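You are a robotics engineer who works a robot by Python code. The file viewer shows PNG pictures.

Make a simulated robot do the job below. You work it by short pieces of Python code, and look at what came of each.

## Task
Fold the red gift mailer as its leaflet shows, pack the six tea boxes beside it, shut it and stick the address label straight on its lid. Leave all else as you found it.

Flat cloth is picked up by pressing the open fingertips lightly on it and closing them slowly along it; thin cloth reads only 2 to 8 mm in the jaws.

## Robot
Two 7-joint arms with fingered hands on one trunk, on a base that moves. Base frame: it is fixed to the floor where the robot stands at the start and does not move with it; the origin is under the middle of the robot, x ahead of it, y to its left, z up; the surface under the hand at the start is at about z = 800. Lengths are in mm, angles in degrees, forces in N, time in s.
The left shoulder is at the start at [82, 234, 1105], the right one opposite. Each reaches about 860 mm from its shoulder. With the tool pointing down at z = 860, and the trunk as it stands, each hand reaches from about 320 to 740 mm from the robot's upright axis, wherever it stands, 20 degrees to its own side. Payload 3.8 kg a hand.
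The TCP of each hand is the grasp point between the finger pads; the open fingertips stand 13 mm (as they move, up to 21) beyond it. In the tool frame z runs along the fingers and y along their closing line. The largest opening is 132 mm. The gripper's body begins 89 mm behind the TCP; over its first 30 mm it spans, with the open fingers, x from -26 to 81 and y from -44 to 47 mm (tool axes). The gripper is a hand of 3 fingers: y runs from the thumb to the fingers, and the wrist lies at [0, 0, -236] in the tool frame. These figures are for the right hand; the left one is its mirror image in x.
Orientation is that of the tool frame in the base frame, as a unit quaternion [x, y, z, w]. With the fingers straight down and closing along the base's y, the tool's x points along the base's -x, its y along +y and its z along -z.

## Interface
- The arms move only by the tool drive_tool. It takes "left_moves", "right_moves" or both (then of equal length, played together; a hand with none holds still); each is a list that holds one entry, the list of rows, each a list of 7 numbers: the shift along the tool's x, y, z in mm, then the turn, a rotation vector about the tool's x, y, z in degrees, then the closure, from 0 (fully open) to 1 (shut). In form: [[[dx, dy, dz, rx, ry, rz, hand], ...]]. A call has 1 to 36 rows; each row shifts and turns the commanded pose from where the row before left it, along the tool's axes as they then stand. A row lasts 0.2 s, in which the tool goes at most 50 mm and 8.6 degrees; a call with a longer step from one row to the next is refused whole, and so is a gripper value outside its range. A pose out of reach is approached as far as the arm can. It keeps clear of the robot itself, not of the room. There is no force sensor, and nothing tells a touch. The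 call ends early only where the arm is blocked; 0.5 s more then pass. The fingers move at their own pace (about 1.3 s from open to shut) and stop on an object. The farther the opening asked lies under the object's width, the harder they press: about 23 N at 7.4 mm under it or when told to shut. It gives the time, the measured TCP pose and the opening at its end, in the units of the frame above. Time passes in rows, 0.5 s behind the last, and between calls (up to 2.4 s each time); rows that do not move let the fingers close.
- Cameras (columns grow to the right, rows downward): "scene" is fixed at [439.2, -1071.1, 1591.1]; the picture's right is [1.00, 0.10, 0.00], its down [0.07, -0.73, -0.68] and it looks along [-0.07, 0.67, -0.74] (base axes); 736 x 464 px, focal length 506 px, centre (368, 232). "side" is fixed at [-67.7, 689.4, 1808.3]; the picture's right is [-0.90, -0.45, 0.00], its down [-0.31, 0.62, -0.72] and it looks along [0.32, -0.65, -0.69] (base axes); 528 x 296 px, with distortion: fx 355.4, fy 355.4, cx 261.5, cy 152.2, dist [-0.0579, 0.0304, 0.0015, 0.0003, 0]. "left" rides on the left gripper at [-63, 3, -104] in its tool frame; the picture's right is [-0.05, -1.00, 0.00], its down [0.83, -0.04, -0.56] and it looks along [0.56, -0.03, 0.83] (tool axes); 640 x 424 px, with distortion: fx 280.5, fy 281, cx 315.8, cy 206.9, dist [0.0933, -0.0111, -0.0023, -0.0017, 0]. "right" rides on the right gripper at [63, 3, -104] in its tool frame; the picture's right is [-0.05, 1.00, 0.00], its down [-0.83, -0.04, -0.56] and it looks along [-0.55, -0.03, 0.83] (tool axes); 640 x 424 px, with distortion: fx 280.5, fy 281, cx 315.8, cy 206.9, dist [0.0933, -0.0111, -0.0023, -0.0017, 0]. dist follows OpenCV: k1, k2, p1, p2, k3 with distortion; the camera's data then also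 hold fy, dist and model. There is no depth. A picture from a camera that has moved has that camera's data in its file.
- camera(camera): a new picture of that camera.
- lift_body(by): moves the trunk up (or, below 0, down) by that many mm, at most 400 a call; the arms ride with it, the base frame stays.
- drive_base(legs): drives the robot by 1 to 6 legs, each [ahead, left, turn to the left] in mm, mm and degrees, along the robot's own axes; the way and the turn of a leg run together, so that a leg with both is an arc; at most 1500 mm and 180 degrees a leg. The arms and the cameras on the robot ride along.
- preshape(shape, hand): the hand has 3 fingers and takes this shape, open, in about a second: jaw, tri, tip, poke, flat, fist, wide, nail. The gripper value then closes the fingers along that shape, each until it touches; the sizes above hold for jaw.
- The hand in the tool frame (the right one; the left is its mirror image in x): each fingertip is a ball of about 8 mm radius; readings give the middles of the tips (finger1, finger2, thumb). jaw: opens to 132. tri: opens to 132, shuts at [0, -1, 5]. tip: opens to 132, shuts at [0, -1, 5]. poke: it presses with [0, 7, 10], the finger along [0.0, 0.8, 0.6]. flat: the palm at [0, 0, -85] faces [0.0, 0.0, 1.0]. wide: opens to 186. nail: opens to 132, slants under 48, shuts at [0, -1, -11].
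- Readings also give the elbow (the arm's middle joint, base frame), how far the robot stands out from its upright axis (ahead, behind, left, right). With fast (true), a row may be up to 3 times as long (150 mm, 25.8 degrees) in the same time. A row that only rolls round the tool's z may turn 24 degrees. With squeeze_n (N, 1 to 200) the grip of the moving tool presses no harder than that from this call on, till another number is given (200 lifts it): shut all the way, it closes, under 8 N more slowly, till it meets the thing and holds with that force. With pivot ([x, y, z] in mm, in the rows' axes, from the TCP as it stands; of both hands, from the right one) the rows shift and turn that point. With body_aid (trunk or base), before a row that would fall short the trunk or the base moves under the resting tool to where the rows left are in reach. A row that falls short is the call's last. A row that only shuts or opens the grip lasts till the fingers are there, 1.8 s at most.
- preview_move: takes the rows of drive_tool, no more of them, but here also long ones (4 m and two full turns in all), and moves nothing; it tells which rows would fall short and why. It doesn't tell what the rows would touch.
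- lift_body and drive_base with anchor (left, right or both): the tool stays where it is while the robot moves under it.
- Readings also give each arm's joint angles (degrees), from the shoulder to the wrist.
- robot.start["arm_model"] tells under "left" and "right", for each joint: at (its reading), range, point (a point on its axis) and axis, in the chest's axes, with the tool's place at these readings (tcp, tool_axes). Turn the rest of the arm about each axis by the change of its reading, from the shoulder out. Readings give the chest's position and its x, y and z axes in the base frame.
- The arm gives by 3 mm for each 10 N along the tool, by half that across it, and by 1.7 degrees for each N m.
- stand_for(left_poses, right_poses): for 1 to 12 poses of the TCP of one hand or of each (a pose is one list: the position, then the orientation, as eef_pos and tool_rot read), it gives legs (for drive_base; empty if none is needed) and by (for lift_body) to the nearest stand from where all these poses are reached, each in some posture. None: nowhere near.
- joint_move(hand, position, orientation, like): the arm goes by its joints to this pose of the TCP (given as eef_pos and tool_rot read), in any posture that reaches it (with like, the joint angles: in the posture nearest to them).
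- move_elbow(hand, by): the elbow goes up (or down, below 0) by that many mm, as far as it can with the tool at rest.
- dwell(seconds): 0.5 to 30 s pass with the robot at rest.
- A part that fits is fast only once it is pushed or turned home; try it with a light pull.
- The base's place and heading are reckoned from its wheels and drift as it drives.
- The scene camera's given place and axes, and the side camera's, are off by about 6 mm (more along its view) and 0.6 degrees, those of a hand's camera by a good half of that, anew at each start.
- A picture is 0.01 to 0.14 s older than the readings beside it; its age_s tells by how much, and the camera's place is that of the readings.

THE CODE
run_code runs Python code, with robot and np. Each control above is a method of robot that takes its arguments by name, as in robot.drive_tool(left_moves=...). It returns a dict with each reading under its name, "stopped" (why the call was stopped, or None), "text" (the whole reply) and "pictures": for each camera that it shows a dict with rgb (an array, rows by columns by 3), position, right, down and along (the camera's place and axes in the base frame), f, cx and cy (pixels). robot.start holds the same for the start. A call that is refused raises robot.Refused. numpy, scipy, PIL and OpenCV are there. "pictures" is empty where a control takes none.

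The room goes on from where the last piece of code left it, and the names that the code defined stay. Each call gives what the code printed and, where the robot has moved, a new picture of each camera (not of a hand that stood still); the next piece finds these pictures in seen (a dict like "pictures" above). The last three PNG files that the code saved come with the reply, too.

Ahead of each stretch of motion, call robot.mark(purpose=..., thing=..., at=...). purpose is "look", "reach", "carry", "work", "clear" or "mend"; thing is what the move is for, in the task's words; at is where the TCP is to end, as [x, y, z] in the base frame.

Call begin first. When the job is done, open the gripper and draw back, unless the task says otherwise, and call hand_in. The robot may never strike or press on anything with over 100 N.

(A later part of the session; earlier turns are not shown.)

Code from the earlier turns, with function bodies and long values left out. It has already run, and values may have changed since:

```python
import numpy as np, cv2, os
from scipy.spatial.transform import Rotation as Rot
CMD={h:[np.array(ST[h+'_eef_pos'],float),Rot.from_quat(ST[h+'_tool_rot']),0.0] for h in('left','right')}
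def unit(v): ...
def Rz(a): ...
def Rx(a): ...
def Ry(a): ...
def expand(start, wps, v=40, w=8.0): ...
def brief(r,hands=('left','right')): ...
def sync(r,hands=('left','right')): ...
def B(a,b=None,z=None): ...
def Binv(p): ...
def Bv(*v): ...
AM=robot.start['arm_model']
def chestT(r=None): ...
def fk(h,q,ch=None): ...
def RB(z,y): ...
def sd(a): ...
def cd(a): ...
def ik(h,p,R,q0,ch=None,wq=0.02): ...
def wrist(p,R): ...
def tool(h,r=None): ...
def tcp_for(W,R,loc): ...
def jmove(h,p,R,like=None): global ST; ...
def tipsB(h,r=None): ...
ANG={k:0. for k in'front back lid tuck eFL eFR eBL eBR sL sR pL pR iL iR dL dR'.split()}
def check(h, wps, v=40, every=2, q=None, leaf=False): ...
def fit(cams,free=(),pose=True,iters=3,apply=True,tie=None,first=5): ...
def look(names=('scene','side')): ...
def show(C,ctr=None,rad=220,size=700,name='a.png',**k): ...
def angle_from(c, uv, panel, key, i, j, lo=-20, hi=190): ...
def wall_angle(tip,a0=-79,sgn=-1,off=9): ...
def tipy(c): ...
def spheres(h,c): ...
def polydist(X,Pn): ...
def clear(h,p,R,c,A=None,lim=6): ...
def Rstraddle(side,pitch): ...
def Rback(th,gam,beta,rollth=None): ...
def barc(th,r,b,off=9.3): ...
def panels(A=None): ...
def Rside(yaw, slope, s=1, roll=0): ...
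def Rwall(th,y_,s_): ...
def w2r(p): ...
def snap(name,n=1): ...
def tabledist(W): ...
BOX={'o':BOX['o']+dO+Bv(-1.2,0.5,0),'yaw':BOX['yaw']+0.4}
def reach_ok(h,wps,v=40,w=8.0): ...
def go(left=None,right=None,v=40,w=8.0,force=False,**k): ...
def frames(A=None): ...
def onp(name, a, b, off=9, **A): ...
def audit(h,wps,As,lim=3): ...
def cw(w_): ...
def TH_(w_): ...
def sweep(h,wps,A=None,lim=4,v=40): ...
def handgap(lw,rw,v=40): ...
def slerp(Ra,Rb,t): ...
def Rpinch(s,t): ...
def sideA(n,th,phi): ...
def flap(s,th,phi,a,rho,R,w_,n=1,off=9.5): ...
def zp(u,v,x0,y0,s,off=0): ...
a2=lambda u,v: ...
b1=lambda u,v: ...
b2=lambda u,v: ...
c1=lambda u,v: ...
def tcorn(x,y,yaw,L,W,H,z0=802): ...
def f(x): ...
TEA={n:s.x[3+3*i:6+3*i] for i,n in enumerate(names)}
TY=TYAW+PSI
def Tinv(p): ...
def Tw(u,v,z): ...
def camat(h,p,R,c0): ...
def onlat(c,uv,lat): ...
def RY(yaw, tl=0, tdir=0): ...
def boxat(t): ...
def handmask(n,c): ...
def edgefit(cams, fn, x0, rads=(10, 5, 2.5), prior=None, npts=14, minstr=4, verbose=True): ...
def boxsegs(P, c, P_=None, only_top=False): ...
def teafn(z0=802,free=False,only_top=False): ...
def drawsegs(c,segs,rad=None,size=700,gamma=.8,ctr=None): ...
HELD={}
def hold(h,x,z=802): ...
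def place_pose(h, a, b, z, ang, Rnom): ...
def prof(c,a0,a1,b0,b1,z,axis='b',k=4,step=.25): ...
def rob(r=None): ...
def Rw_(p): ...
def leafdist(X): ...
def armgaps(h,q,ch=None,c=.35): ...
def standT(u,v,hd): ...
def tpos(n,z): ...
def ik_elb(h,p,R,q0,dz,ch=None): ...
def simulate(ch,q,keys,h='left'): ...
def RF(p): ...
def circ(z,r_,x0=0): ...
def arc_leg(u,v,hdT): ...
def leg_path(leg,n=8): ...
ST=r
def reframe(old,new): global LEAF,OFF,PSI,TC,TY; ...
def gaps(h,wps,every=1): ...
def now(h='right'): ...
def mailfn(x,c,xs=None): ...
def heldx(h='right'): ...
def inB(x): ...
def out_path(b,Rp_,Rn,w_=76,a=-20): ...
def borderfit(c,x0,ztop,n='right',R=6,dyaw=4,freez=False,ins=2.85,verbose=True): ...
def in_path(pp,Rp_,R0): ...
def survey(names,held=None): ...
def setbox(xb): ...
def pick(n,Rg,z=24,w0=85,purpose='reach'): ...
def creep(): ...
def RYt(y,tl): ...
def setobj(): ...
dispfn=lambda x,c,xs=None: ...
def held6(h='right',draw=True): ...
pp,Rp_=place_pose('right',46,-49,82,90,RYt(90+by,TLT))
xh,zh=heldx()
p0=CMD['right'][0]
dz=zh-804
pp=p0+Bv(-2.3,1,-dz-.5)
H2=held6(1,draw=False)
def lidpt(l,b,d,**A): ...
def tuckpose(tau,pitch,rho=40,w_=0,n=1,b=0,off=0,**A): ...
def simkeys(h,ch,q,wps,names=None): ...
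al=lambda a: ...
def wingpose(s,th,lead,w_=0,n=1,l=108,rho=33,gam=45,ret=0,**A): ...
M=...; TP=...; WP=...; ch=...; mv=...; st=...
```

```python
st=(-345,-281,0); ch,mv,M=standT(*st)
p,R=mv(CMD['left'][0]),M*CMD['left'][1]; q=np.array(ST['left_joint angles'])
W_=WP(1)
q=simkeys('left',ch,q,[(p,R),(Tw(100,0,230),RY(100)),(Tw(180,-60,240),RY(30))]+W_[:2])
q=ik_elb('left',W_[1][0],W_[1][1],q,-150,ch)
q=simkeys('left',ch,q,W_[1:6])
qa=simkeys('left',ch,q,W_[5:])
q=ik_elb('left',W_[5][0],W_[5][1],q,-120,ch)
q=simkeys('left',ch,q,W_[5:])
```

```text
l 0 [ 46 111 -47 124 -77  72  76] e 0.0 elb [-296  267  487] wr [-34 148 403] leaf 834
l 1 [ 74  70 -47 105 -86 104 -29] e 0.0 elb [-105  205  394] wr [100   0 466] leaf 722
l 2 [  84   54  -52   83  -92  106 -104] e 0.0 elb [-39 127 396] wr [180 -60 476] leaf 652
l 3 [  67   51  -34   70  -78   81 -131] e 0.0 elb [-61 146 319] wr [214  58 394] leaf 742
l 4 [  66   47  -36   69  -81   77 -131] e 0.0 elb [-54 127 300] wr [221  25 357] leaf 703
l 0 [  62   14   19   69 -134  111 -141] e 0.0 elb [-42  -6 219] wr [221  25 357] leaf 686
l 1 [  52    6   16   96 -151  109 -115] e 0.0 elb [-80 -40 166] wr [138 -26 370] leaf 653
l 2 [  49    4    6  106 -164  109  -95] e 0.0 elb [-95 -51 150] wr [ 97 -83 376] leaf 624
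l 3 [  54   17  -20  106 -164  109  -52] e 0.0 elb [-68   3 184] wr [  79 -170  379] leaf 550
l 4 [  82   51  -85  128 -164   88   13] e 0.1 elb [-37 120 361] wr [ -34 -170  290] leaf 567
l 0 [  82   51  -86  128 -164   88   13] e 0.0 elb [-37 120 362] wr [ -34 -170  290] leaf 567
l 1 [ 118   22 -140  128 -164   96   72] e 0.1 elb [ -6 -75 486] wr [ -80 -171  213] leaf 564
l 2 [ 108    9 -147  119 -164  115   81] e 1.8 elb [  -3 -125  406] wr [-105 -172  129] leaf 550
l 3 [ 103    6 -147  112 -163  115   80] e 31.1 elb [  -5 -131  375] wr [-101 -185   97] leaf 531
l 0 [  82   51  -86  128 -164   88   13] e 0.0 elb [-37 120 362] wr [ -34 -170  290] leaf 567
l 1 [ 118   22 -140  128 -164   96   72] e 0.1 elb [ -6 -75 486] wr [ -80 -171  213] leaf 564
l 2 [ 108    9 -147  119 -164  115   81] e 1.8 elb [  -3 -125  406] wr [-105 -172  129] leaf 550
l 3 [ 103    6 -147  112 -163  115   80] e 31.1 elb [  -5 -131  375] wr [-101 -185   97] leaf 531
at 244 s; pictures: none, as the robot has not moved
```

```python
def mkfk(h):
    m=AM[h]; A_=[unit(np.array(a)) for a in m['axis']]; P_=[np.array(p,float) for p in m['point']]; K=[np.array([[0,-a[2],a[1]],[a[2],0,-a[0]],[-a[1],a[0],0]]) for a in A_]; K2=[k@k for k in K]; at_=np.array(m['at']); T0=np.array(m['tcp']); R0=np.array(m['tool_axes']).T; I=np.eye(3)
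    def f(q,ch):
        R=ch[1]; t=ch[0]; pts=[];ax=[]; th=np.radians(q-at_)
        for i in range(7):
            pts.append(R@P_[i]+t); ax.append(R@A_[i]); Ri=I+np.sin(th[i])*K[i]+(1-np.cos(th[i]))*K2[i]; t=R@(P_[i]-Ri@P_[i])+t; R=R@Ri
        return R@T0+t,R@R0,np.array(pts),np.array(ax)
    return f
FK={h:mkfk(h) for h in AM}; RNG=np.array(AM['left']['range'],float)
def dls(h,q,p,Rm,ch,it=6):
    for k in range(it):
        t,Rt,pts,ax=FK[h](q,ch); E=Rm@Rt.T; w=np.array([E[2,1]-E[1,2],E[0,2]-E[2,0],E[1,0]-E[0,1]])/2; e=np.r_[p-t,200*w]
        if e@e<.05: break
        J=np.vstack([np.cross(ax,t-pts).T,200*ax.T]); dq=np.degrees(J.T@np.linalg.solve(J@J.T+25*np.eye(6),e)); q=q+dq*min(1,25/max(1e-9,np.abs(dq).max()))
    return q,np.sqrt(e@e)
def margin(q): return min((q-RNG[:,0]).min(),(RNG[:,1]-q).min())
def wingpose(s,th,phi,w_=0,n=1,l=108,rho=33,gam=45,ret=0,rev=False,tw=0,**A):
    # phi: the hand leads (+) or lags (-) about its own x axis; tw: about the crease
    k='dL' if s>0 else 'dR'; P=(frames({**A,k:th})[k]@[151.5+l,s*(112+rho),1,1])[:3]
    M=frames({**A,k:th+tw})[k][:3,:3]; R=RB(M@[-cd(gam),-s*sd(gam),0],M@[0,0,-1])*Rx(-phi)
    if rev: R=R*Rz(180)
    return (tcp_for(B(P),R,[0,0,4.5+ret]),R,cw(w_),n)
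w_=wingpose(1,0,20); print(Binv(wrist(w_[0],w_[1])).round(),Binv(wrist(*wingpose(1,0,0)[:2])).round())
def chest_for(u,v,up):
    o2=Tw(u,v,0)*[1,1,0]; t=up; bow=24.4+(8.1-24.4)*t
    return (o2+Rz(TY).apply([34.3+(-13.3-34.3)*t,0,1095+85*t]),(Rz(TY)*Ry(bow)).as_matrix())
rs=np.random.RandomState(0); res=[]
import itertools,time; t0=time.time()
for u,up,rev,phe,(g0,g1) in itertools.product((-345,-400,-450),(1,0),(False,True),(-8,-20),((45,38),(55,38))):
    ch=chest_for(u,-281,up); kw=dict(rev=rev)
    W_=[wingpose(1,0,20,gam=g0,**kw),wingpose(1,30,18,gam=g0,**kw),wingpose(1,60,0,gam=g0,**kw),wingpose(1,97,phe,gam=g0,**kw)]+[wingpose(1,97,phe,gam=g0+(g1-g0)*t,**kw,**al(a)) for a,t in((80,.1),(62,.3),(45,.6),(30,1))]
    ps=[(p,R.as_matrix()) for p,R,_ in [W_[0][:3]]+expand(W_[0][:3],[x[:3] for x in W_[1:]],35,9)]
    best=(-999,)
    for tr in range(26):
        q,e=dls('left',rs.uniform(RNG[:,0],RNG[:,1]),*ps[0],ch,40); q=(q+180)%360-180
        if e>1 or margin(q)<3: continue
        q0=q.copy(); mg=margin(q); q4=q[3]; mx=0
        for p,Rm in ps[1:]:
            q2,e=dls('left',q,p,Rm,ch); mx=max(mx,np.abs(q2-q).max()); q=q2; mg=min(mg,margin(q)-e); q4=min(q4,q[3])
            if mg<-25: break
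        if mg>best[0]: best=(mg,q0.round().astype(int).tolist(),q.round().astype(int).tolist(),int(mx),Tinv(FK['left'](q,ch)[2][3]).round().astype(int).tolist())
    res.append(((u,up,rev,phe,g0),best))
for k,b in sorted(res,key=lambda x:-x[1][0])[:24]: print(k,round(b[0]),b[1:])
print(time.time()-t0)
```

```text
[ 42. 305. 350.] [125. 315. 348.]
(-400, 1, False, -20, 55) 25 ([62, 27, 1, 56, 73, -86, 25], [3, 2, -14, 103, -22, 2, 116], 21, [-394, -34, 51])
(-400, 1, True, -8, 45) 21 ([69, 40, -29, 57, 91, -76, -151], [33, 35, -64, 104, -66, -67, 17], 15, [-235, 107, 128])
(-400, 1, True, -20, 45) 21 ([72, 45, -43, 57, 103, -69, -151], [27, 39, -57, 104, -75, -48, 24], 17, [-265, 134, 129])
(-400, 1, True, -8, 55) 18 ([64, 38, -21, 56, 94, -75, -154], [25, 30, -55, 103, -71, -58, 13], 20, [-271, 92, 102])
(-400, 1, False, -20, 45) 18 ([65, 25, 3, 56, 61, -92, 25], [3, 2, -14, 103, -12, 2, 106], 15, [-393, -32, 51])
(-450, 0, True, -8, 55) 17 ([86, 44, -16, 58, 92, -82, -146], [51, 43, -56, 119, -54, -70, 3], 18, [-213, 123, 60])
(-450, 0, False, -20, 55) 16 ([85, 39, -4, 58, 81, -88, 34], [26, 19, -19, 119, -40, -22, 146], 19, [-345, 46, -27])
(-400, 1, True, -20, 55) 16 ([69, 46, -43, 56, 114, -64, -156], [28, 40, -59, 104, -74, -50, 25], 23, [-257, 137, 135])
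(-450, 0, True, -20, 45) 15 ([89, 40, -11, 57, 77, -91, -146], [27, 22, -21, 119, -43, -24, -29], 13, [-339, 58, -22])
(-345, 1, False, -20, 55) 15 ([52, 21, 11, 76, 65, -96, 32], [-6, 3, -17, 111, -7, 3, 99], 20, [-393, -30, 56])
(-450, 1, False, -20, 45) 15 ([84, 24, 7, 17, 55, -83, 7], [12, 3, -12, 94, 1, 3, 96], 25, [-393, -31, 55])
(-345, 1, True, -8, 55) 15 ([57, 50, -31, 77, 103, -65, -145], [33, 38, -74, 112, -67, -78, 17], 15, [-183, 123, 136])
(-450, 0, True, -20, 55) 15 ([97, 58, -55, 59, 126, -65, -152], [74, 59, -86, 120, -51, -75, 27], 18, [-149, 162, 178])
(-345, 1, True, -20, 55) 14 ([57, 49, -30, 77, 102, -66, -144], [10, 32, -44, 112, -84, -37, 17], 29, [-301, 114, 91])
(-345, 1, True, -20, 45) 12 ([66, 54, -43, 78, 103, -64, -141], [25, 43, -64, 112, -76, -57, 22], 17, [-224, 154, 138])
(-450, 0, True, -8, 45) 12 ([104, 58, -63, 57, 121, -68, -150], [97, 48, -110, 119, -33, -103, 36], 15, [-79, 84, 235])
(-345, 1, True, -8, 45) 11 ([56, 37, -13, 77, 78, -85, -141], [15, 29, -53, 111, -77, -57, 10], 15, [-271, 95, 86])
(-450, 0, False, -8, 55) 10 ([86, 26, 20, 58, 56, -101, 29], [23, 1, -16, 118, -50, -25, 138], 21, [-374, -54, -40])
(-400, 0, True, -8, 55) 7 ([86, 64, -44, 77, 118, -62, -141], [79, 50, -95, 127, -47, -101, 20], 17, [-72, 120, 165])
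(-450, 1, True, -8, 55) 7 ([92, 30, -135, 11, 28, 73, -6], [89, 24, -134, 95, -17, -103, 65], 33, [-104, -18, 327])
(-400, 0, True, -8, 45) 6 ([84, 54, -25, 76, 94, -81, -135], [62, 49, -76, 127, -53, -89, 10], 15, [-125, 137, 107])
(-450, 1, True, -20, 55) 6 ([93, 30, -136, 11, 30, 73, -6], [70, 42, -109, 96, -51, -80, 49], 33, [-155, 98, 270])
(-400, 0, True, -20, 55) 6 ([76, 49, -13, 76, 93, -81, -136], [29, 38, -37, 127, -57, -42, -7], 23, [-275, 133, 15])
(-400, 0, True, -20, 45) 6 ([80, 39, -3, 76, 74, -97, -137], [19, 20, -22, 126, -44, -24, -33], 14, [-341, 52, -28])
13.09518837928772
at 244 s; pictures: none, as the robot has not moved
```

```python
def tuckpose(tau,pitch,rho=40,w_=0,n=1,b=0,off=0,**A):
    F=frames({**A,'tuck':tau})['tuck']; P=(F@[307+rho,b,1+off,1])[:3]
    R=RB([cd(pitch),0,-sd(pitch)],[-sd(pitch),0,-cd(pitch)])
    return (tcp_for(B(P),R,[0,0,4.5]),R,cw(w_),n)
def wing_keys(s,g0=47,g1=34,phe=-10,l=100):
    kw=dict(rev=True,l=l)
    K=[(0,20,g0,{}),(30,18,g0,{}),(60,4,g0,{}),(97,phe,g0,{})]+[(97,phe,g0+(g1-g0)*t,al(a)) for a,t in((80,.1),(62,.3),(47,.6),(35,1))]
    return [wingpose(s,th,ph*(-1 if False else 1),gam=g,**kw,**A) for th,ph,g,A in K],[{**A,'dL':th,'dR':th,'tuck':58} for th,ph,g,A in K]
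def track(h,q,wps,ch):
    ps=[(p,R.as_matrix()) for p,R,_ in [wps[0][:3]]+expand(wps[0][:3],[x[:3] for x in wps[1:]],35,9)]; Q=[]; mg=999
    for p,Rm in ps: q,e=dls(h,q,p,Rm,ch); Q.append(q); mg=min(mg,margin(q)-e)
    return mg,np.array(Q)
def best_start(h,wps,ch,N=60,top=3,flip=True):
    out=[]
    for tr in range(N):
        q,e=dls(h,rs.uniform(RNG[:,0],RNG[:,1]),wps[0][0],wps[0][1].as_matrix(),ch,40); q=(q+180)%360-180
        if e>1 or margin(q)<3 or (flip and q[5]>0): continue
        mg,Q=track(h,q,wps,ch); out.append((mg,Q))
    out.sort(key=lambda x:-x[0])
    for mg,Q in out[:top]: print(h,round(mg),Q[0].round().astype(int),Q[-1].round().astype(int),'elb',Tinv(FK[h](Q[0],ch)[2][3]).round(),Tinv(FK[h](Q[-1],ch)[2][3]).round(),'min q4',Q[:,3].min().round())
    return out
W_,As=wing_keys(1)
audit('left',W_,As,lim=12)
TP=[tuckpose(0,62,w_=50,rho=80,b=-10),tuckpose(0,62,b=-10),tuckpose(25,52,b=-10),tuckpose(52,30,b=-10),tuckpose(80,20,b=-10),tuckpose(100,16,b=-10)]
for u in(-375,-395):
    ch=chest_for(u,-281,1); print(u)
    o=best_start('left',W_,ch)
    o=best_start('right',TP+[tuckpose(70,25,w_=50,rho=100,b=-20),wingpose(-1,20,20,40,ret=70,rev=True,l=100,gam=47)]+wing_keys(-1)[0],ch)
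```

```text
{'dL': 0, 'dR': 0, 'tuck': 58} {'dL': 'f1tip -5'}
{'dL': 30, 'dR': 30, 'tuck': 58} {'dL': 'f2tip -5'}
{'dL': 60, 'dR': 60, 'tuck': 58} {'dL': 'f2tip -5'}
{'dL': 97, 'dR': 97, 'tuck': 58} {'dL': 'thtip -5'}
{'back': 90, 'lid': 10, 'dL': 97, 'dR': 97, 'tuck': 58} {'dL': 'thtip -5'}
{'back': 90, 'lid': 28, 'dL': 97, 'dR': 97, 'tuck': 58} {'dL': 'thtip -5'}
{'back': 90, 'lid': 43, 'dL': 97, 'dR': 97, 'tuck': 58} {'tuck': 'f2p 11', 'dL': 'thtip -5'}
{'back': 90, 'lid': 55, 'dL': 97, 'dR': 97, 'tuck': 58} {'front': 'f1p 9', 'tuck': 'f2p 3', 'dL': 'thtip -5'}
-375
left 19 [  71   52  -52   68  112  -61 -149] [ 53  45 -88 115 -45 -83  23] elb [-85. 138. 328.] [-132.  129.  213.] min q4 68.0
left 13 [  59   22    8   67   58  -96 -152] [  0  -2 -19 113 -42 -20 -48] elb [-80.  28. 217.] [-386.  -57.   52.] min q4 67.0
left 11 [  61   15   19   67   47 -102 -157] [ -2  -9 -14 113 -24 -15 -72] elb [-76.  -4. 213.] [-397.  -97.   58.] min q4 67.0
right 19 [ 108   28  -72   59   76  -83 -125] [ 62  44 -98 115 -41 -89  30] elb [ -30. -515.  468.] [-103. -679.  245.] min q4 59.0
right 19 [ 104   26  -62   59   68  -88 -127] [ 48  44 -81 115 -48 -79  20] elb [ -26. -512.  446.] [-152. -696.  195.] min q4 59.0
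right 18 [ 110   28  -75   59   80  -81 -125] [  68   43 -105  115  -38  -93   35] elb [ -32. -515.  477.] [ -85. -666.  266.] min q4 59.0
-395
left 20 [  63   33  -13   59   78  -83 -151] [ 15  22 -38 111 -55 -43 -11] elb [-92.  71. 259.] [-316.   62.   75.] min q4 59.0
left 20 [  63   33  -13   59   78  -83 -151] [ 15  22 -38 111 -55 -43 -11] elb [-92.  71. 259.] [-316.   62.   75.] min q4 59.0
left 19 [  73   49  -51   59  112  -63 -153] [ 54  44 -86 112 -44 -81  24] elb [-92. 118. 329.] [-147.  126.  216.] min q4 59.0
right 20 [ 103   21  -55   50   61  -88 -133] [ 37  40 -66 111 -50 -67  12] elb [ -45. -490.  434.] [-209. -690.  156.] min q4 50.0
right 19 [ 101   20  -51   50   57  -90 -134] [ 31  37 -58 111 -52 -61   7] elb [ -45. -486.  426.] [-236. -682.  133.] min q4 50.0
right 18 [ 106   23  -63   50   69  -85 -132] [ 51  44 -82 112 -45 -77  22] elb [ -47. -493.  450.] [-159. -692.  205.] min q4 50.0
at 244 s; pictures: none, as the robot has not moved
```

```python
robot.mark(purpose='clear',thing='mint tea box',at=[float(v) for v in B(-10,-48,150)])
r=go(right=[(B(-10,-48,150),CMD['right'][1],cw(60),2)])
bt=Tinv(BOX['o']); leg=arc_leg(-385,bt[1],BOX['yaw']-TY); print(leg)
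worst=1e9
for o2,ch in leg_path(leg):
    g={h:[int(v) for v in armgaps(h,ST[h+'_joint angles'],ch).values()] for h in('left','right')}; print(Tinv(o2).round()[:2],g); worst=min(worst,*g['left'],*g['right'])
assert worst>30
robot.mark(purpose='reach',thing='tuck flap of the mailer',at=[float(v) for v in TP[0][0]])
r=robot.drive_base(legs=[leg]); ST=r; sync(r); brief(r); print(Tinv(rob()[0]).round(),rob()[1]-TY,Tinv(tool('right')[0]).round(),r['stopped'])
C=look(('left','right','side','scene'))
show({k:C[k] for k in('right','left','side')},[0,0,80],rad=260,size=640)
```

```text
right pos [355.5 -65.4 952.5] err [0.9 0.2 0.5] rot err [-0.1 -0.1 -0.1] w 60.5 J [112.9, 35.0, -95.8, 111.5, -82.4, 69.7, -143.8] elb [434.8, -318.8, 1298.1]
t 244.5 stopped None
[-154.95320718568385, 285.317567254375, -29.767976671514212]
[-197. -490.] {'left': [657, 734, 400, 369], 'right': [212, 329, 134, 101]}
[-229. -466.] {'left': [687, 751, 407, 373], 'right': [228, 339, 155, 120]}
[-260. -439.] {'left': [717, 768, 414, 378], 'right': [246, 352, 176, 139]}
[-289. -411.] {'left': [746, 785, 419, 382], 'right': [268, 366, 198, 157]}
[-316. -381.] {'left': [775, 801, 423, 385], 'right': [294, 383, 221, 176]}
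[-341. -349.] {'left': [803, 817, 426, 388], 'right': [323, 402, 243, 193]}
[-364. -315.] {'left': [831, 832, 429, 391], 'right': [354, 422, 262, 211]}
[-385. -280.] {'left': [858, 847, 431, 393], 'right': [387, 443, 280, 228]}
left pos [196.1 431.1 969.6] err [0. 0. 0.] rot err [0. 0. 0.] w 87.1 J [46.2, 111.4, -47.2, 124.1, -77.0, 72.1, 75.9] elb [-49.3, 580.2, 1288.6]
right pos [200.2   3.  951.9] err [0. 0. 0.] rot err [0. 0. 0.] w 60.1 J [112.9, 35.1, -95.8, 111.5, -82.2, 69.8, -144.0] elb [146.4, -260.0, 1300.7]
t 247.9 stopped None
[-371. -288. -802.] 0.589542293603464 [ -15. -279.  150.] None
at 248 s; pictures: scene, right, left, side, a.png
```

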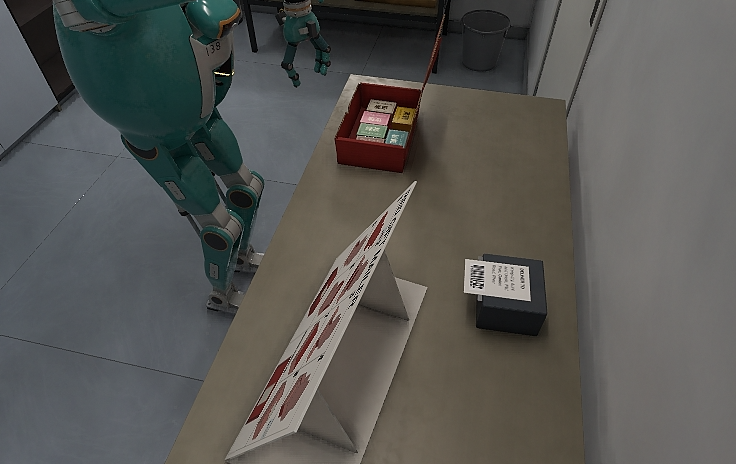

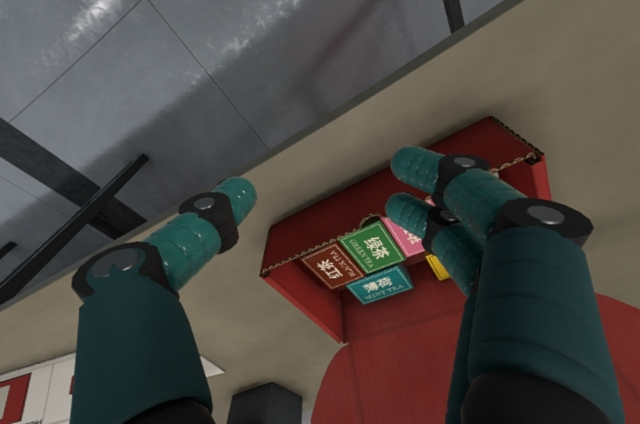

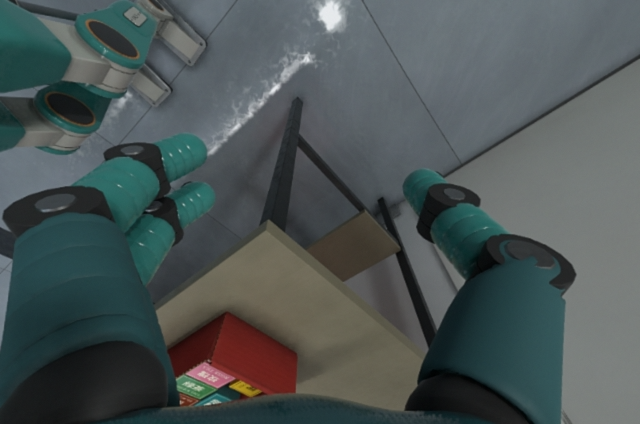

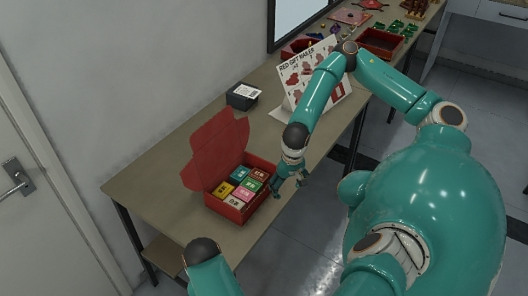

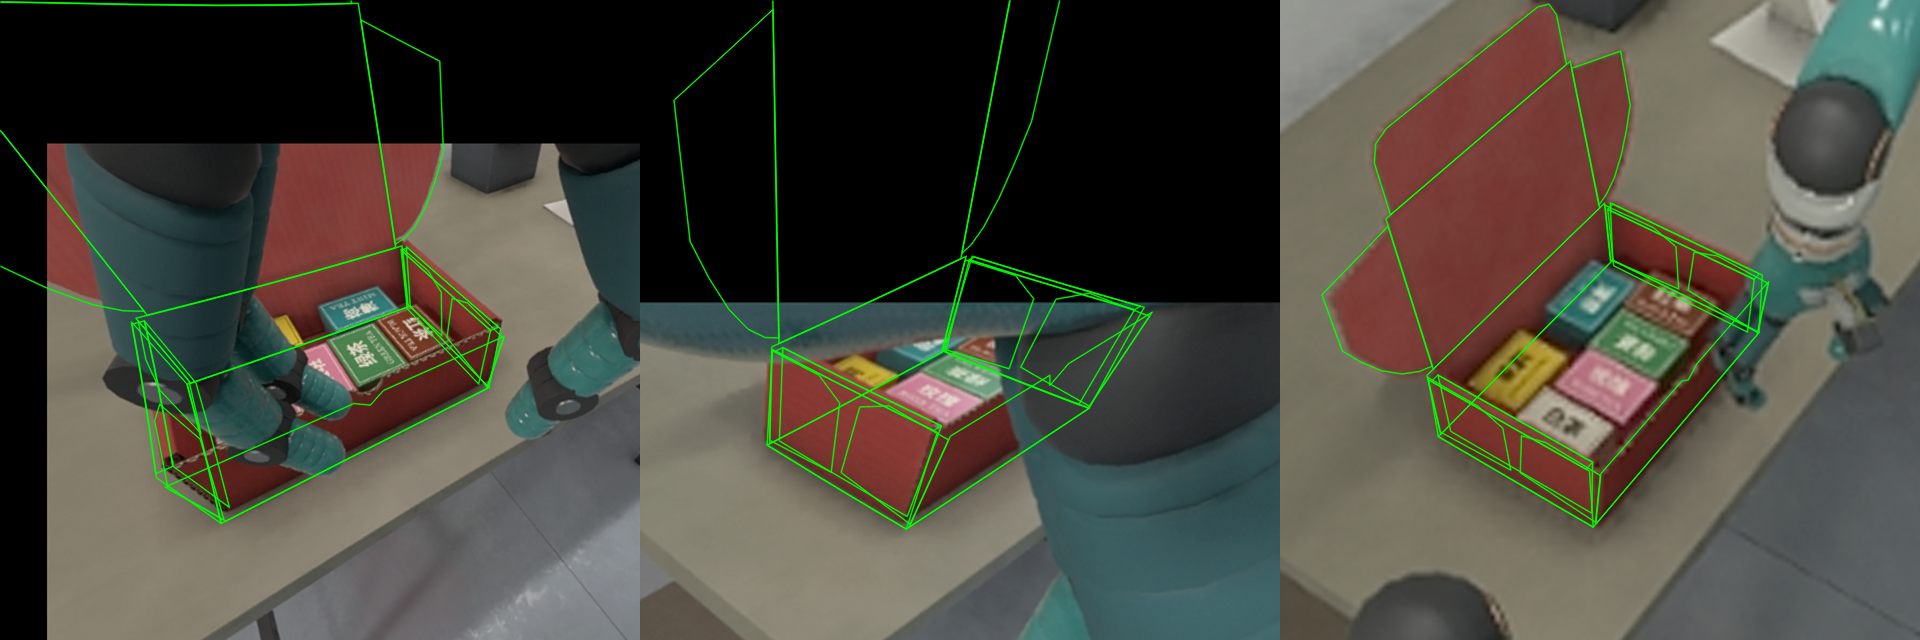

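```python
def register(C,free=()):
    fit({k:C[k] for k in('side','scene')},free); o0=dict(BOX); P_=[[-79,-122,0],[-79,122,0],[79,122,0],[79,-122,0]]; old=B(P_)
    x=fit({k:C[k] for k in('left','right') if k in C},apply=False)
    new=np.r_[x[:2],802]+Rz(x[2]).apply(P_); reframe(old,new)
register(C,['front','back','lid','dL','dR','tuck'])
C=look(('left','right','side','scene'))
fit(C,['front','back','lid','dL','dR','tuck'])
show({k:C[k] for k in('right','left','scene')},[0,0,60],rad=200,size=640)
print(Tinv(BOX['o']),BOX['yaw']-TY,Tinv(rob()[0]))
```

```text
pose [368.9 -18.9  -6.1] shift [-1.3  0.2  0.7] {'front': (np.float64(83.7), np.float64(0.6)), 'back': (np.float64(85.4), np.float64(0.5)), 'lid': (np.float64(-3.3), np.float64(0.6)), 'dL': (np.float64(-14.6), np.float64(0.6)), 'dR': (np.float64(5.0), np.float64(1.3)), 'tuck': (np.float64(-5.0), np.float64(0.7))} n {'side': 271, 'scene': 412} med 1.34
pose [376.2 -22.   -6.5] shift [ 7.3 -3.2 -0.4] {} n {'left': 101, 'right': 150} med 0.9
turn -0.39 shift [ 7.3 -3.2] res [[0.0, 0.0], [0.0, 0.0], [0.0, 0.0], [0.0, -0.0]]
pose [376.1 -22.   -6.5] shift [-0.1  0.  -0.1] {'front': (np.float64(83.5), np.float64(0.5)), 'back': (np.float64(85.3), np.float64(0.3)), 'lid': (np.float64(-3.2), np.float64(0.5)), 'dL': (np.float64(-14.3), np.float64(0.6)), 'dR': (np.float64(4.2), np.float64(1.1)), 'tuck': (np.float64(-5.1), np.float64(0.7))} n {'left': 101, 'right': 142, 'side': 272, 'scene': 407} med 1.22
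[ 1.54652214e+02 -2.80183683e+02 -2.27373675e-13] 0.9342108743328277 [-378.95172617 -288.90569928 -802.        ]
at 248 s; pictures: a.png
```

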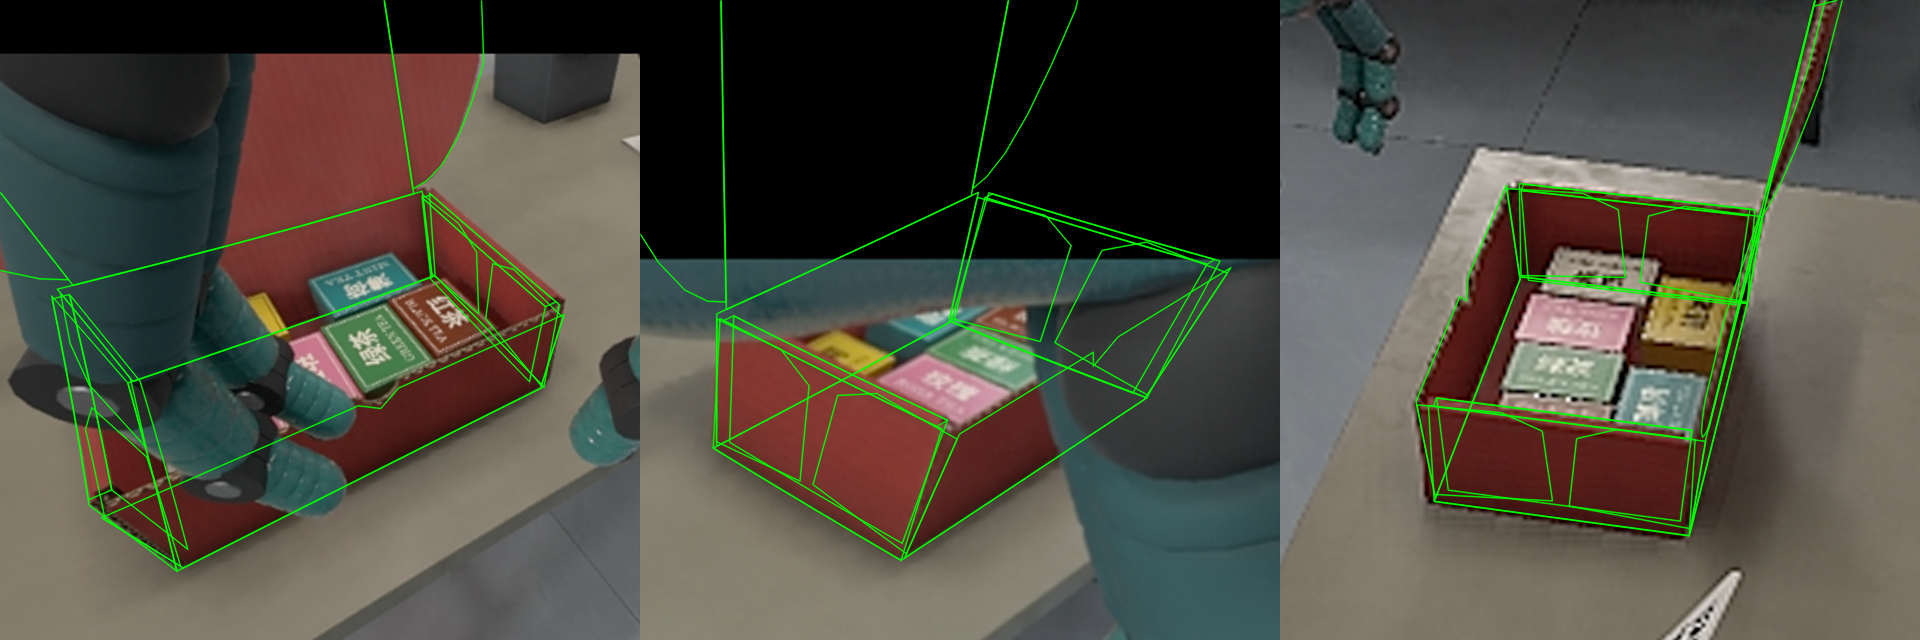

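```python
ch=chestT(); tk=ANG['tuck']; BB=-10
TP=[tuckpose(tk,64,w_=56,rho=78,b=BB),tuckpose(tk,64,b=BB),tuckpose(25,52,b=BB),tuckpose(52,30,b=BB),tuckpose(80,20,b=BB),tuckpose(100,16,b=BB)]
preT=(TP[0][0]+Bv(-70,-15,30),RB([cd(48),0.1,-sd(48)],[-sd(48),0,-cd(48)]),cw(56))
o=best_start('right',[preT]+TP+[tuckpose(70,25,w_=50,rho=100,b=-20),wingpose(-1,20,20,40,ret=70,rev=True,l=100,gam=47)]+wing_keys(-1)[0],ch,N=90,top=5); oR=o
preW=wingpose(1,0,24,40,ret=110,rev=True,l=100,gam=47)
o=best_start('left',[preW]+wing_keys(1)[0],ch,N=90,top=5); oL=o
def jpath(h,q1,c=.5):
    q0=np.array(ST[h+'_joint angles'])
    for t in np.linspace(0,1,9):
        q=q0+(q1-q0)*t; f=FK[h](q,chestT()); print(h[0],round(t,2),Binv(f[0]).round().astype(int),[int(v) for v in armgaps(h,q).values()],clear(h,f[0],Rot.from_matrix(f[1]),c,lim=25))
jpath('right',oR[0][1][0]); jpath('left',oL[0][1][0])
```

```text
right 19 [ 102   44  -67   97   63  -81 -106] [ 58  45 -93 113 -43 -86  28] elb [ -45. -610.  464.] [-116. -687.  235.] min q4 52.0
right 19 [ 102   44  -67   97   63  -81 -106] [ 59  45 -95 113 -42 -86  29] elb [ -46. -610.  467.] [-113. -685.  238.] min q4 52.0
right 18 [  93   39  -54   96   55  -90 -111] [ 39  42 -71 113 -50 -72  15] elb [ -36. -601.  417.] [-182. -699.  170.] min q4 52.0
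right 17 [ 105   45  -72   97   66  -78 -104] [  65   44 -101  113  -39  -90   33] elb [ -49. -611.  481.] [ -95. -674.  259.] min q4 52.0
right 17 [  90   36  -48   96   51  -94 -114] [ 31  39 -61 113 -53 -64   8] elb [ -33. -593.  395.] [-218. -692.  139.] min q4 52.0
left 22 [  61   56  -26   78   99  -74 -143] [ 32  38 -62 112 -53 -64   8] elb [-138.  174.  312.] [-230.  120.  139.] min q4 64.0
left 22 [  64   62  -36   78  107  -68 -144] [ 42  42 -74 113 -49 -73  16] elb [-142.  186.  339.] [-188.  128.  175.] min q4 64.0
left 18 [  56   41   -3   77   80  -91 -143] [ 10  17 -34 112 -56 -37 -16] elb [-121.  124.  256.] [-339.   35.   66.] min q4 63.0
left 18 [  76   69  -59   79  123  -57 -150] [  65   43 -101  113  -39  -90   33] elb [-147.  195.  393.] [-108.  106.  257.] min q4 64.0
left 17 [  56   38    1   77   76  -94 -144] [  8  13 -30 111 -55 -32 -22] elb [-117.  113.  249.] [-356.   11.   59.] min q4 63.0
r 0.0 [-179    4  150] [382, 439, 282, 227] {}
r 0.12 [-231   93  184] [376, 524, 277, 271] {}
r 0.25 [-240  175  261] [371, 522, 272, 277] {}
r 0.38 [-197  226  354] [366, 518, 269, 269] {}
r 0.5 [-113  231  429] [362, 512, 266, 234] {}
r 0.62 [-18 193 462] [357, 505, 265, 178] {}
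r 0.75 [ 55 125 445] [353, 489, 265, 111] {}
r 0.88 [ 80  47 394] [350, 421, 266, 67] {}
r 1.0 [ 52 -25 337] [347, 380, 268, 72] {}
l 0.0 [-230  429  169] [854, 845, 431, 393] {}
l 0.12 [-150  310  211] [854, 736, 411, 262] {}
l 0.25 [-64 246 306] [853, 678, 392, 190] {}
l 0.38 [ 21 253 401] [853, 674, 374, 186] {}
l 0.5 [ 93 308 445] [853, 714, 357, 205] {}
l 0.62 [143 362 418] [846, 755, 339, 232] {}
l 0.75 [159 366 343] [832, 749, 320, 184] {}
l 0.88 [130 309 272] [816, 691, 298, 103] {}
l 1.0 [ 62 221 249] [796, 625, 274, 74] {}
at 248 s; pictures: none, as the robot has not moved
```

```python
robot.mark(purpose='reach',thing='tuck flap of the mailer',at=[float(v) for v in TP[1][0]])
qR=(oR[0][1][0]+oR[2][1][0])/2
try:
    r=jmove('right',preT[0],preT[1],qR)
except robot.Refused as e: print('refused',e)
```

```text
right pos [ 424.2  -53.3 1137.5] err [-0.3 -0.6 -1.9] rot err [-0.   0.   0.2] w 60.1 J [97.3, 41.9, -59.8, 96.5, 59.2, -86.0, -108.6] elb [142.9, -319.9, 1236.9]
t 252.5 stopped None
at 252 s; pictures: scene, right, side
```

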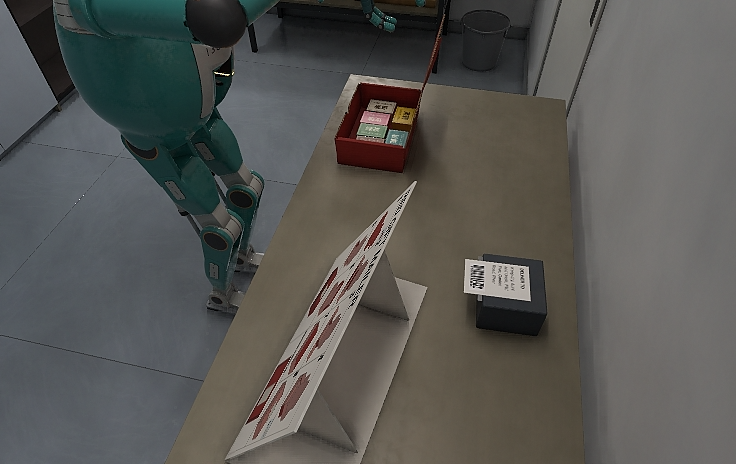

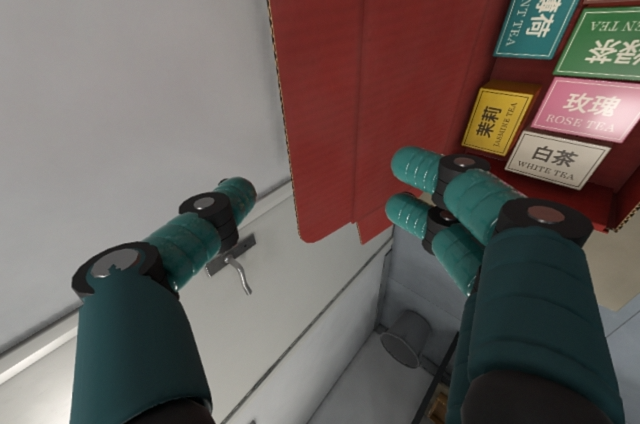

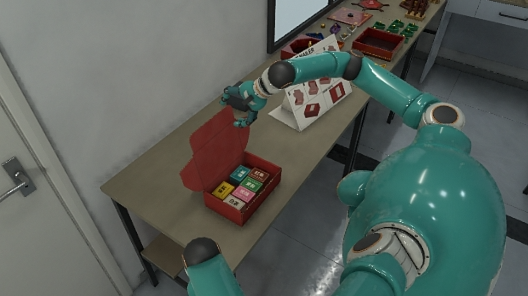

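```python
C=look(('right','side','scene')); fit(C,['back','lid','tuck'],pose=False)
L0=ANG['lid']; tk=ANG['tuck']
K=[(tk,64,76,56,0,3),(tk,64,41,54,0,2),(6,63,41,22,3,1),(15,61,41,0,5,1),(22,54,40,0,5,1),(37,37,40,0,5,2),(56,23,40,0,3,2),(78,18,40,0,1,2),(100,14,40,0,0,2)]
Rw=[tuckpose(t,p,rho=rho,w_=w_,n=n,b=BB,lid=L0+dl) for t,p,rho,w_,dl,n in K]
audit('right',Rw,[dict(tuck=k[0],lid=L0+k[4]) for k in K],lim=6); sweep('right',Rw[:2],lim=6)
check('right',Rw,every=4)
robot.mark(purpose='work',thing='tuck flap of the mailer',at=[float(v) for v in Rw[-1][0]])
r=go(right=Rw,squeeze_n=200)
ANG['tuck']=100
C=look(('right','side','scene')); fit(C,['back','lid','tuck'])
show(C,[40,0,150],rad=220,size=640)
```

```text
pose [376.1 -24.   -6.6] shift [-0. -2. -0.] {'back': (np.float64(86.1), np.float64(0.4)), 'lid': (np.float64(-4.3), np.float64(0.5)), 'tuck': (np.float64(-6.7), np.float64(0.9))} n {'right': 59, 'side': 302, 'scene': 416} med 1.69
{'tuck': 6, 'lid': -1} {'tuck': 'thd 5'}
{'tuck': 15, 'lid': 1} {'tuck': 'f1tip -5'}
{'tuck': 22, 'lid': 1} {'tuck': 'f2tip -5'}
{'tuck': 37, 'lid': 1} {'tuck': 'f1tip -5'}
{'tuck': 56, 'lid': -1} {'tuck': 'f1tip -5'}
{'tuck': 78, 'lid': -3} {'tuck': 'f1tip -5'}
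{'tuck': 100, 'lid': -4} {'tuck': 'thtip -5'}
0 [  99   37  -60   84   63  -86 -115] err 0.0 elb [ 151 -294 1242] wr [ 307  -51 1318] 
4 [ 100   25  -62   58   67  -86 -128] err 0.0 elb [ 166 -229 1227] wr [ 386  -35 1285] 
8 [  93   34  -64   90   50  -86 -107] err 0.0 elb [ 156 -287 1204] wr [ 292  -24 1247] 
12 [ 86  35 -73 106  17 -88 -89] err 0.0 elb [ 148 -306 1160] wr [ 221  -16 1150] 
16 [ 82  33 -80 106   1 -88 -83] err 0.0 elb [ 144 -303 1131] wr [ 208  -15 1086] 
right pos [ 436.1  -39.2 1034.7] err [-0.1  1.8  5.6] rot err [ 0.5 -0.6 -0.2] w 11.6 J [85.5, 34.0, -83.5, 105.9, 3.4, -88.0, -78.7] elb [148.3, -298.6, 1150.2]
t 256.4 stopped None
pose [375.8 -22.6  -6.9] shift [-0.2  1.3 -0.3] {'back': (np.float64(86.4), np.float64(0.5)), 'lid': (np.float64(0.1), np.float64(0.7)), 'tuck': (np.float64(129.3), np.float64(2.2))} n {'right': 59, 'side': 258, 'scene': 288} med 1.76
at 257 s; pictures: scene, right, side, a.png
```

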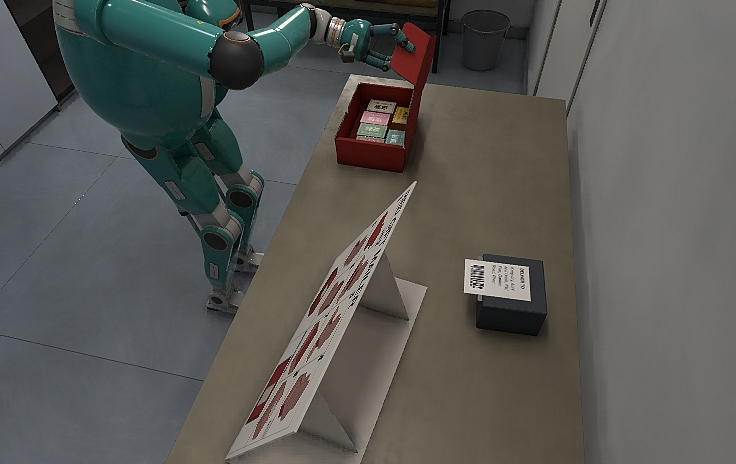

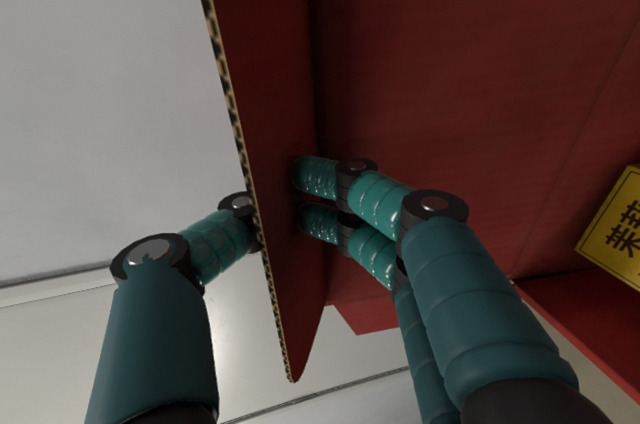

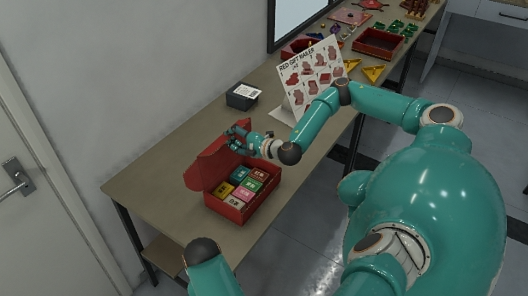

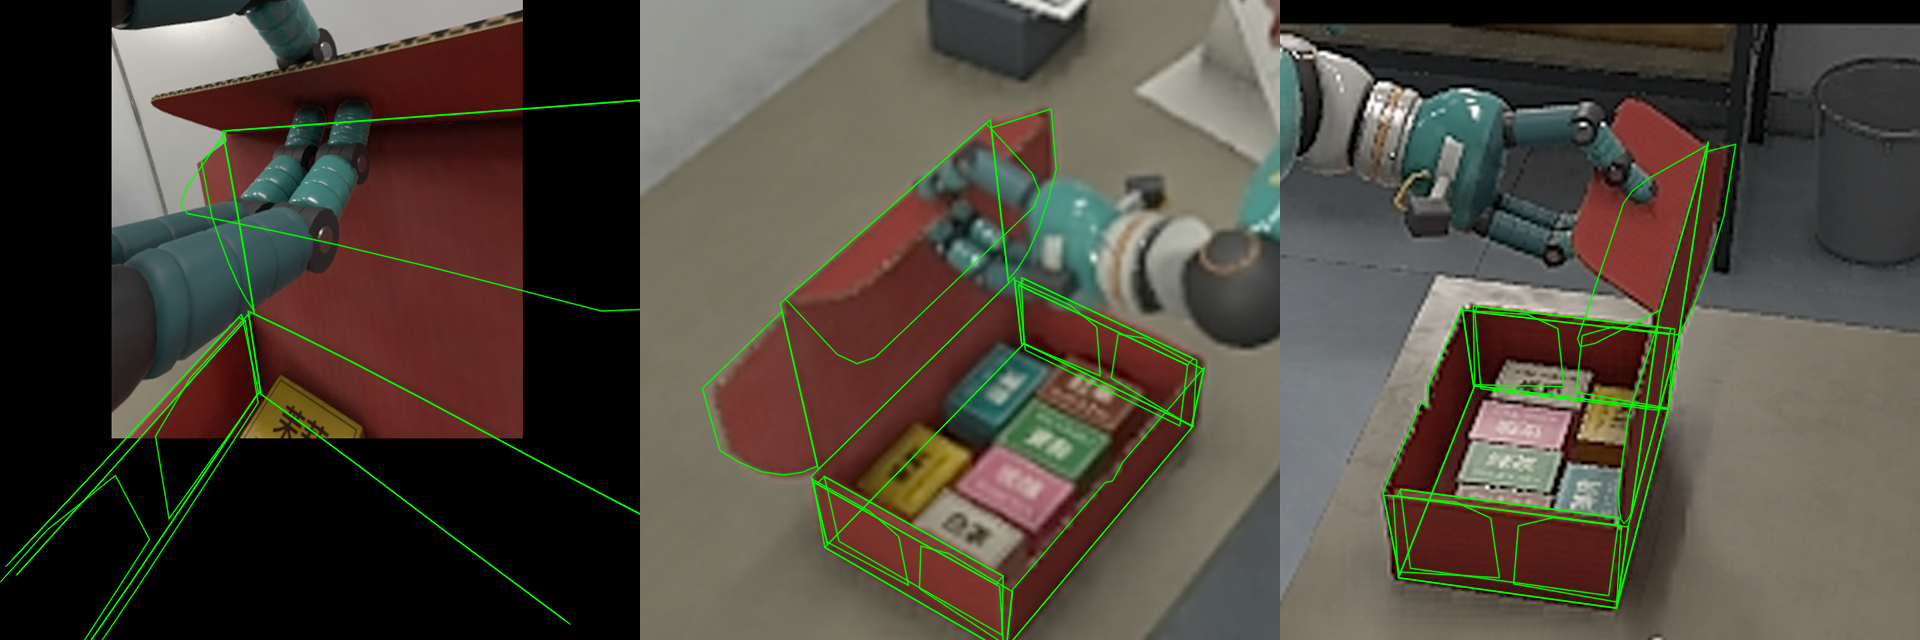

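```python
ANG['tuck']=68; fit(C,['back','lid','tuck'])
Fi=np.linalg.inv(frames()['tuck'])
print([((Fi@np.r_[t,1])[:3]-[307,0,1]).round(1) for t in tipsB('right')],ST['right_fingertips'])
show(C,[40,0,150],rad=220,size=640)
```

```text
pose [375.8 -22.4  -7. ] shift [-0.1  0.3 -0.1] {'back': (np.float64(86.6), np.float64(0.5)), 'lid': (np.float64(-0.1), np.float64(0.7)), 'tuck': (np.float64(65.8), np.float64(0.4))} n {'right': 61, 'side': 261, 'scene': 308} med 1.47
[array([ 29.5, -20.8,   5.7]), array([30.6,  2.7,  6.2]), array([32.8, -9.8, -9.1])] [[11.4, -5.1, 1.0], [-12.1, -4.6, 0.0], [0.3, -20.1, 1.6]]
at 257 s; pictures: a.png
```

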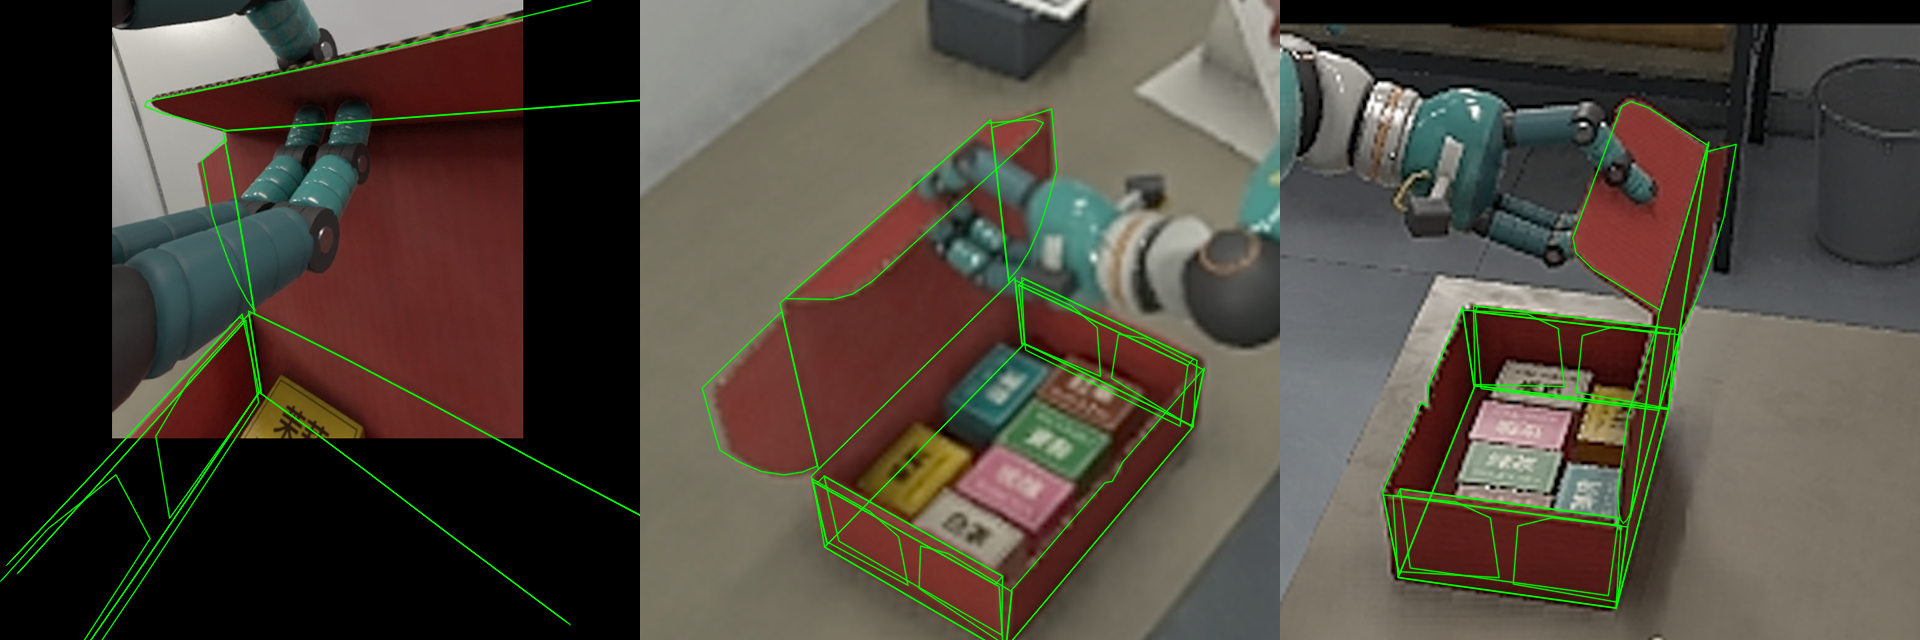

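```python
def tk_pt(tau,rho,**A): return B((frames({**A,'tuck':tau})['tuck']@[307+rho,BB,1,1])[:3])
p0,R0,_=CMD['right']; t0=ANG['tuck']; pin=[0,-12.5,1]; P0_=p0+R0.apply(pin)
Rw=[]
for t,pitch in((83,12),(102,9)):
    R=RB([cd(pitch),0,-sd(pitch)],[-sd(pitch),0,-cd(pitch)]); Rw.append((tcp_for(P0_+tk_pt(t,32)-tk_pt(t0,32),R,pin),R,1,1))
r=go(right=Rw); print(ST['right_fingertips'])
ANG['tuck']=97; C=look(('right','side','scene')); fit(C,['back','lid','tuck'])
show(C,[40,0,150],rad=220,size=640)
```

```text
right pos [ 432.9  -39.7 1014.4] err [-1.   1.   5.2] rot err [ 0.2 -0.7  0.2] w 8.3 J [82.7, 32.0, -87.3, 104.1, -5.6, -89.3, -74.8] elb [145.4, -294.4, 1128.6]
t 257.4 stopped None
[[11.9, -3.7, 1.4], [-12.3, -4.6, 1.8], [-0.6, -19.3, 2.5]]
pose [376.1 -21.1  -6.9] shift [0.3 1.2 0.1] {'back': (np.float64(87.5), np.float64(0.6)), 'lid': (np.float64(-2.6), np.float64(0.9)), 'tuck': (np.float64(99.2), np.float64(1.0))} n {'right': 87, 'side': 257, 'scene': 312} med 1.2
at 257 s; pictures: scene, right, side, a.png
```

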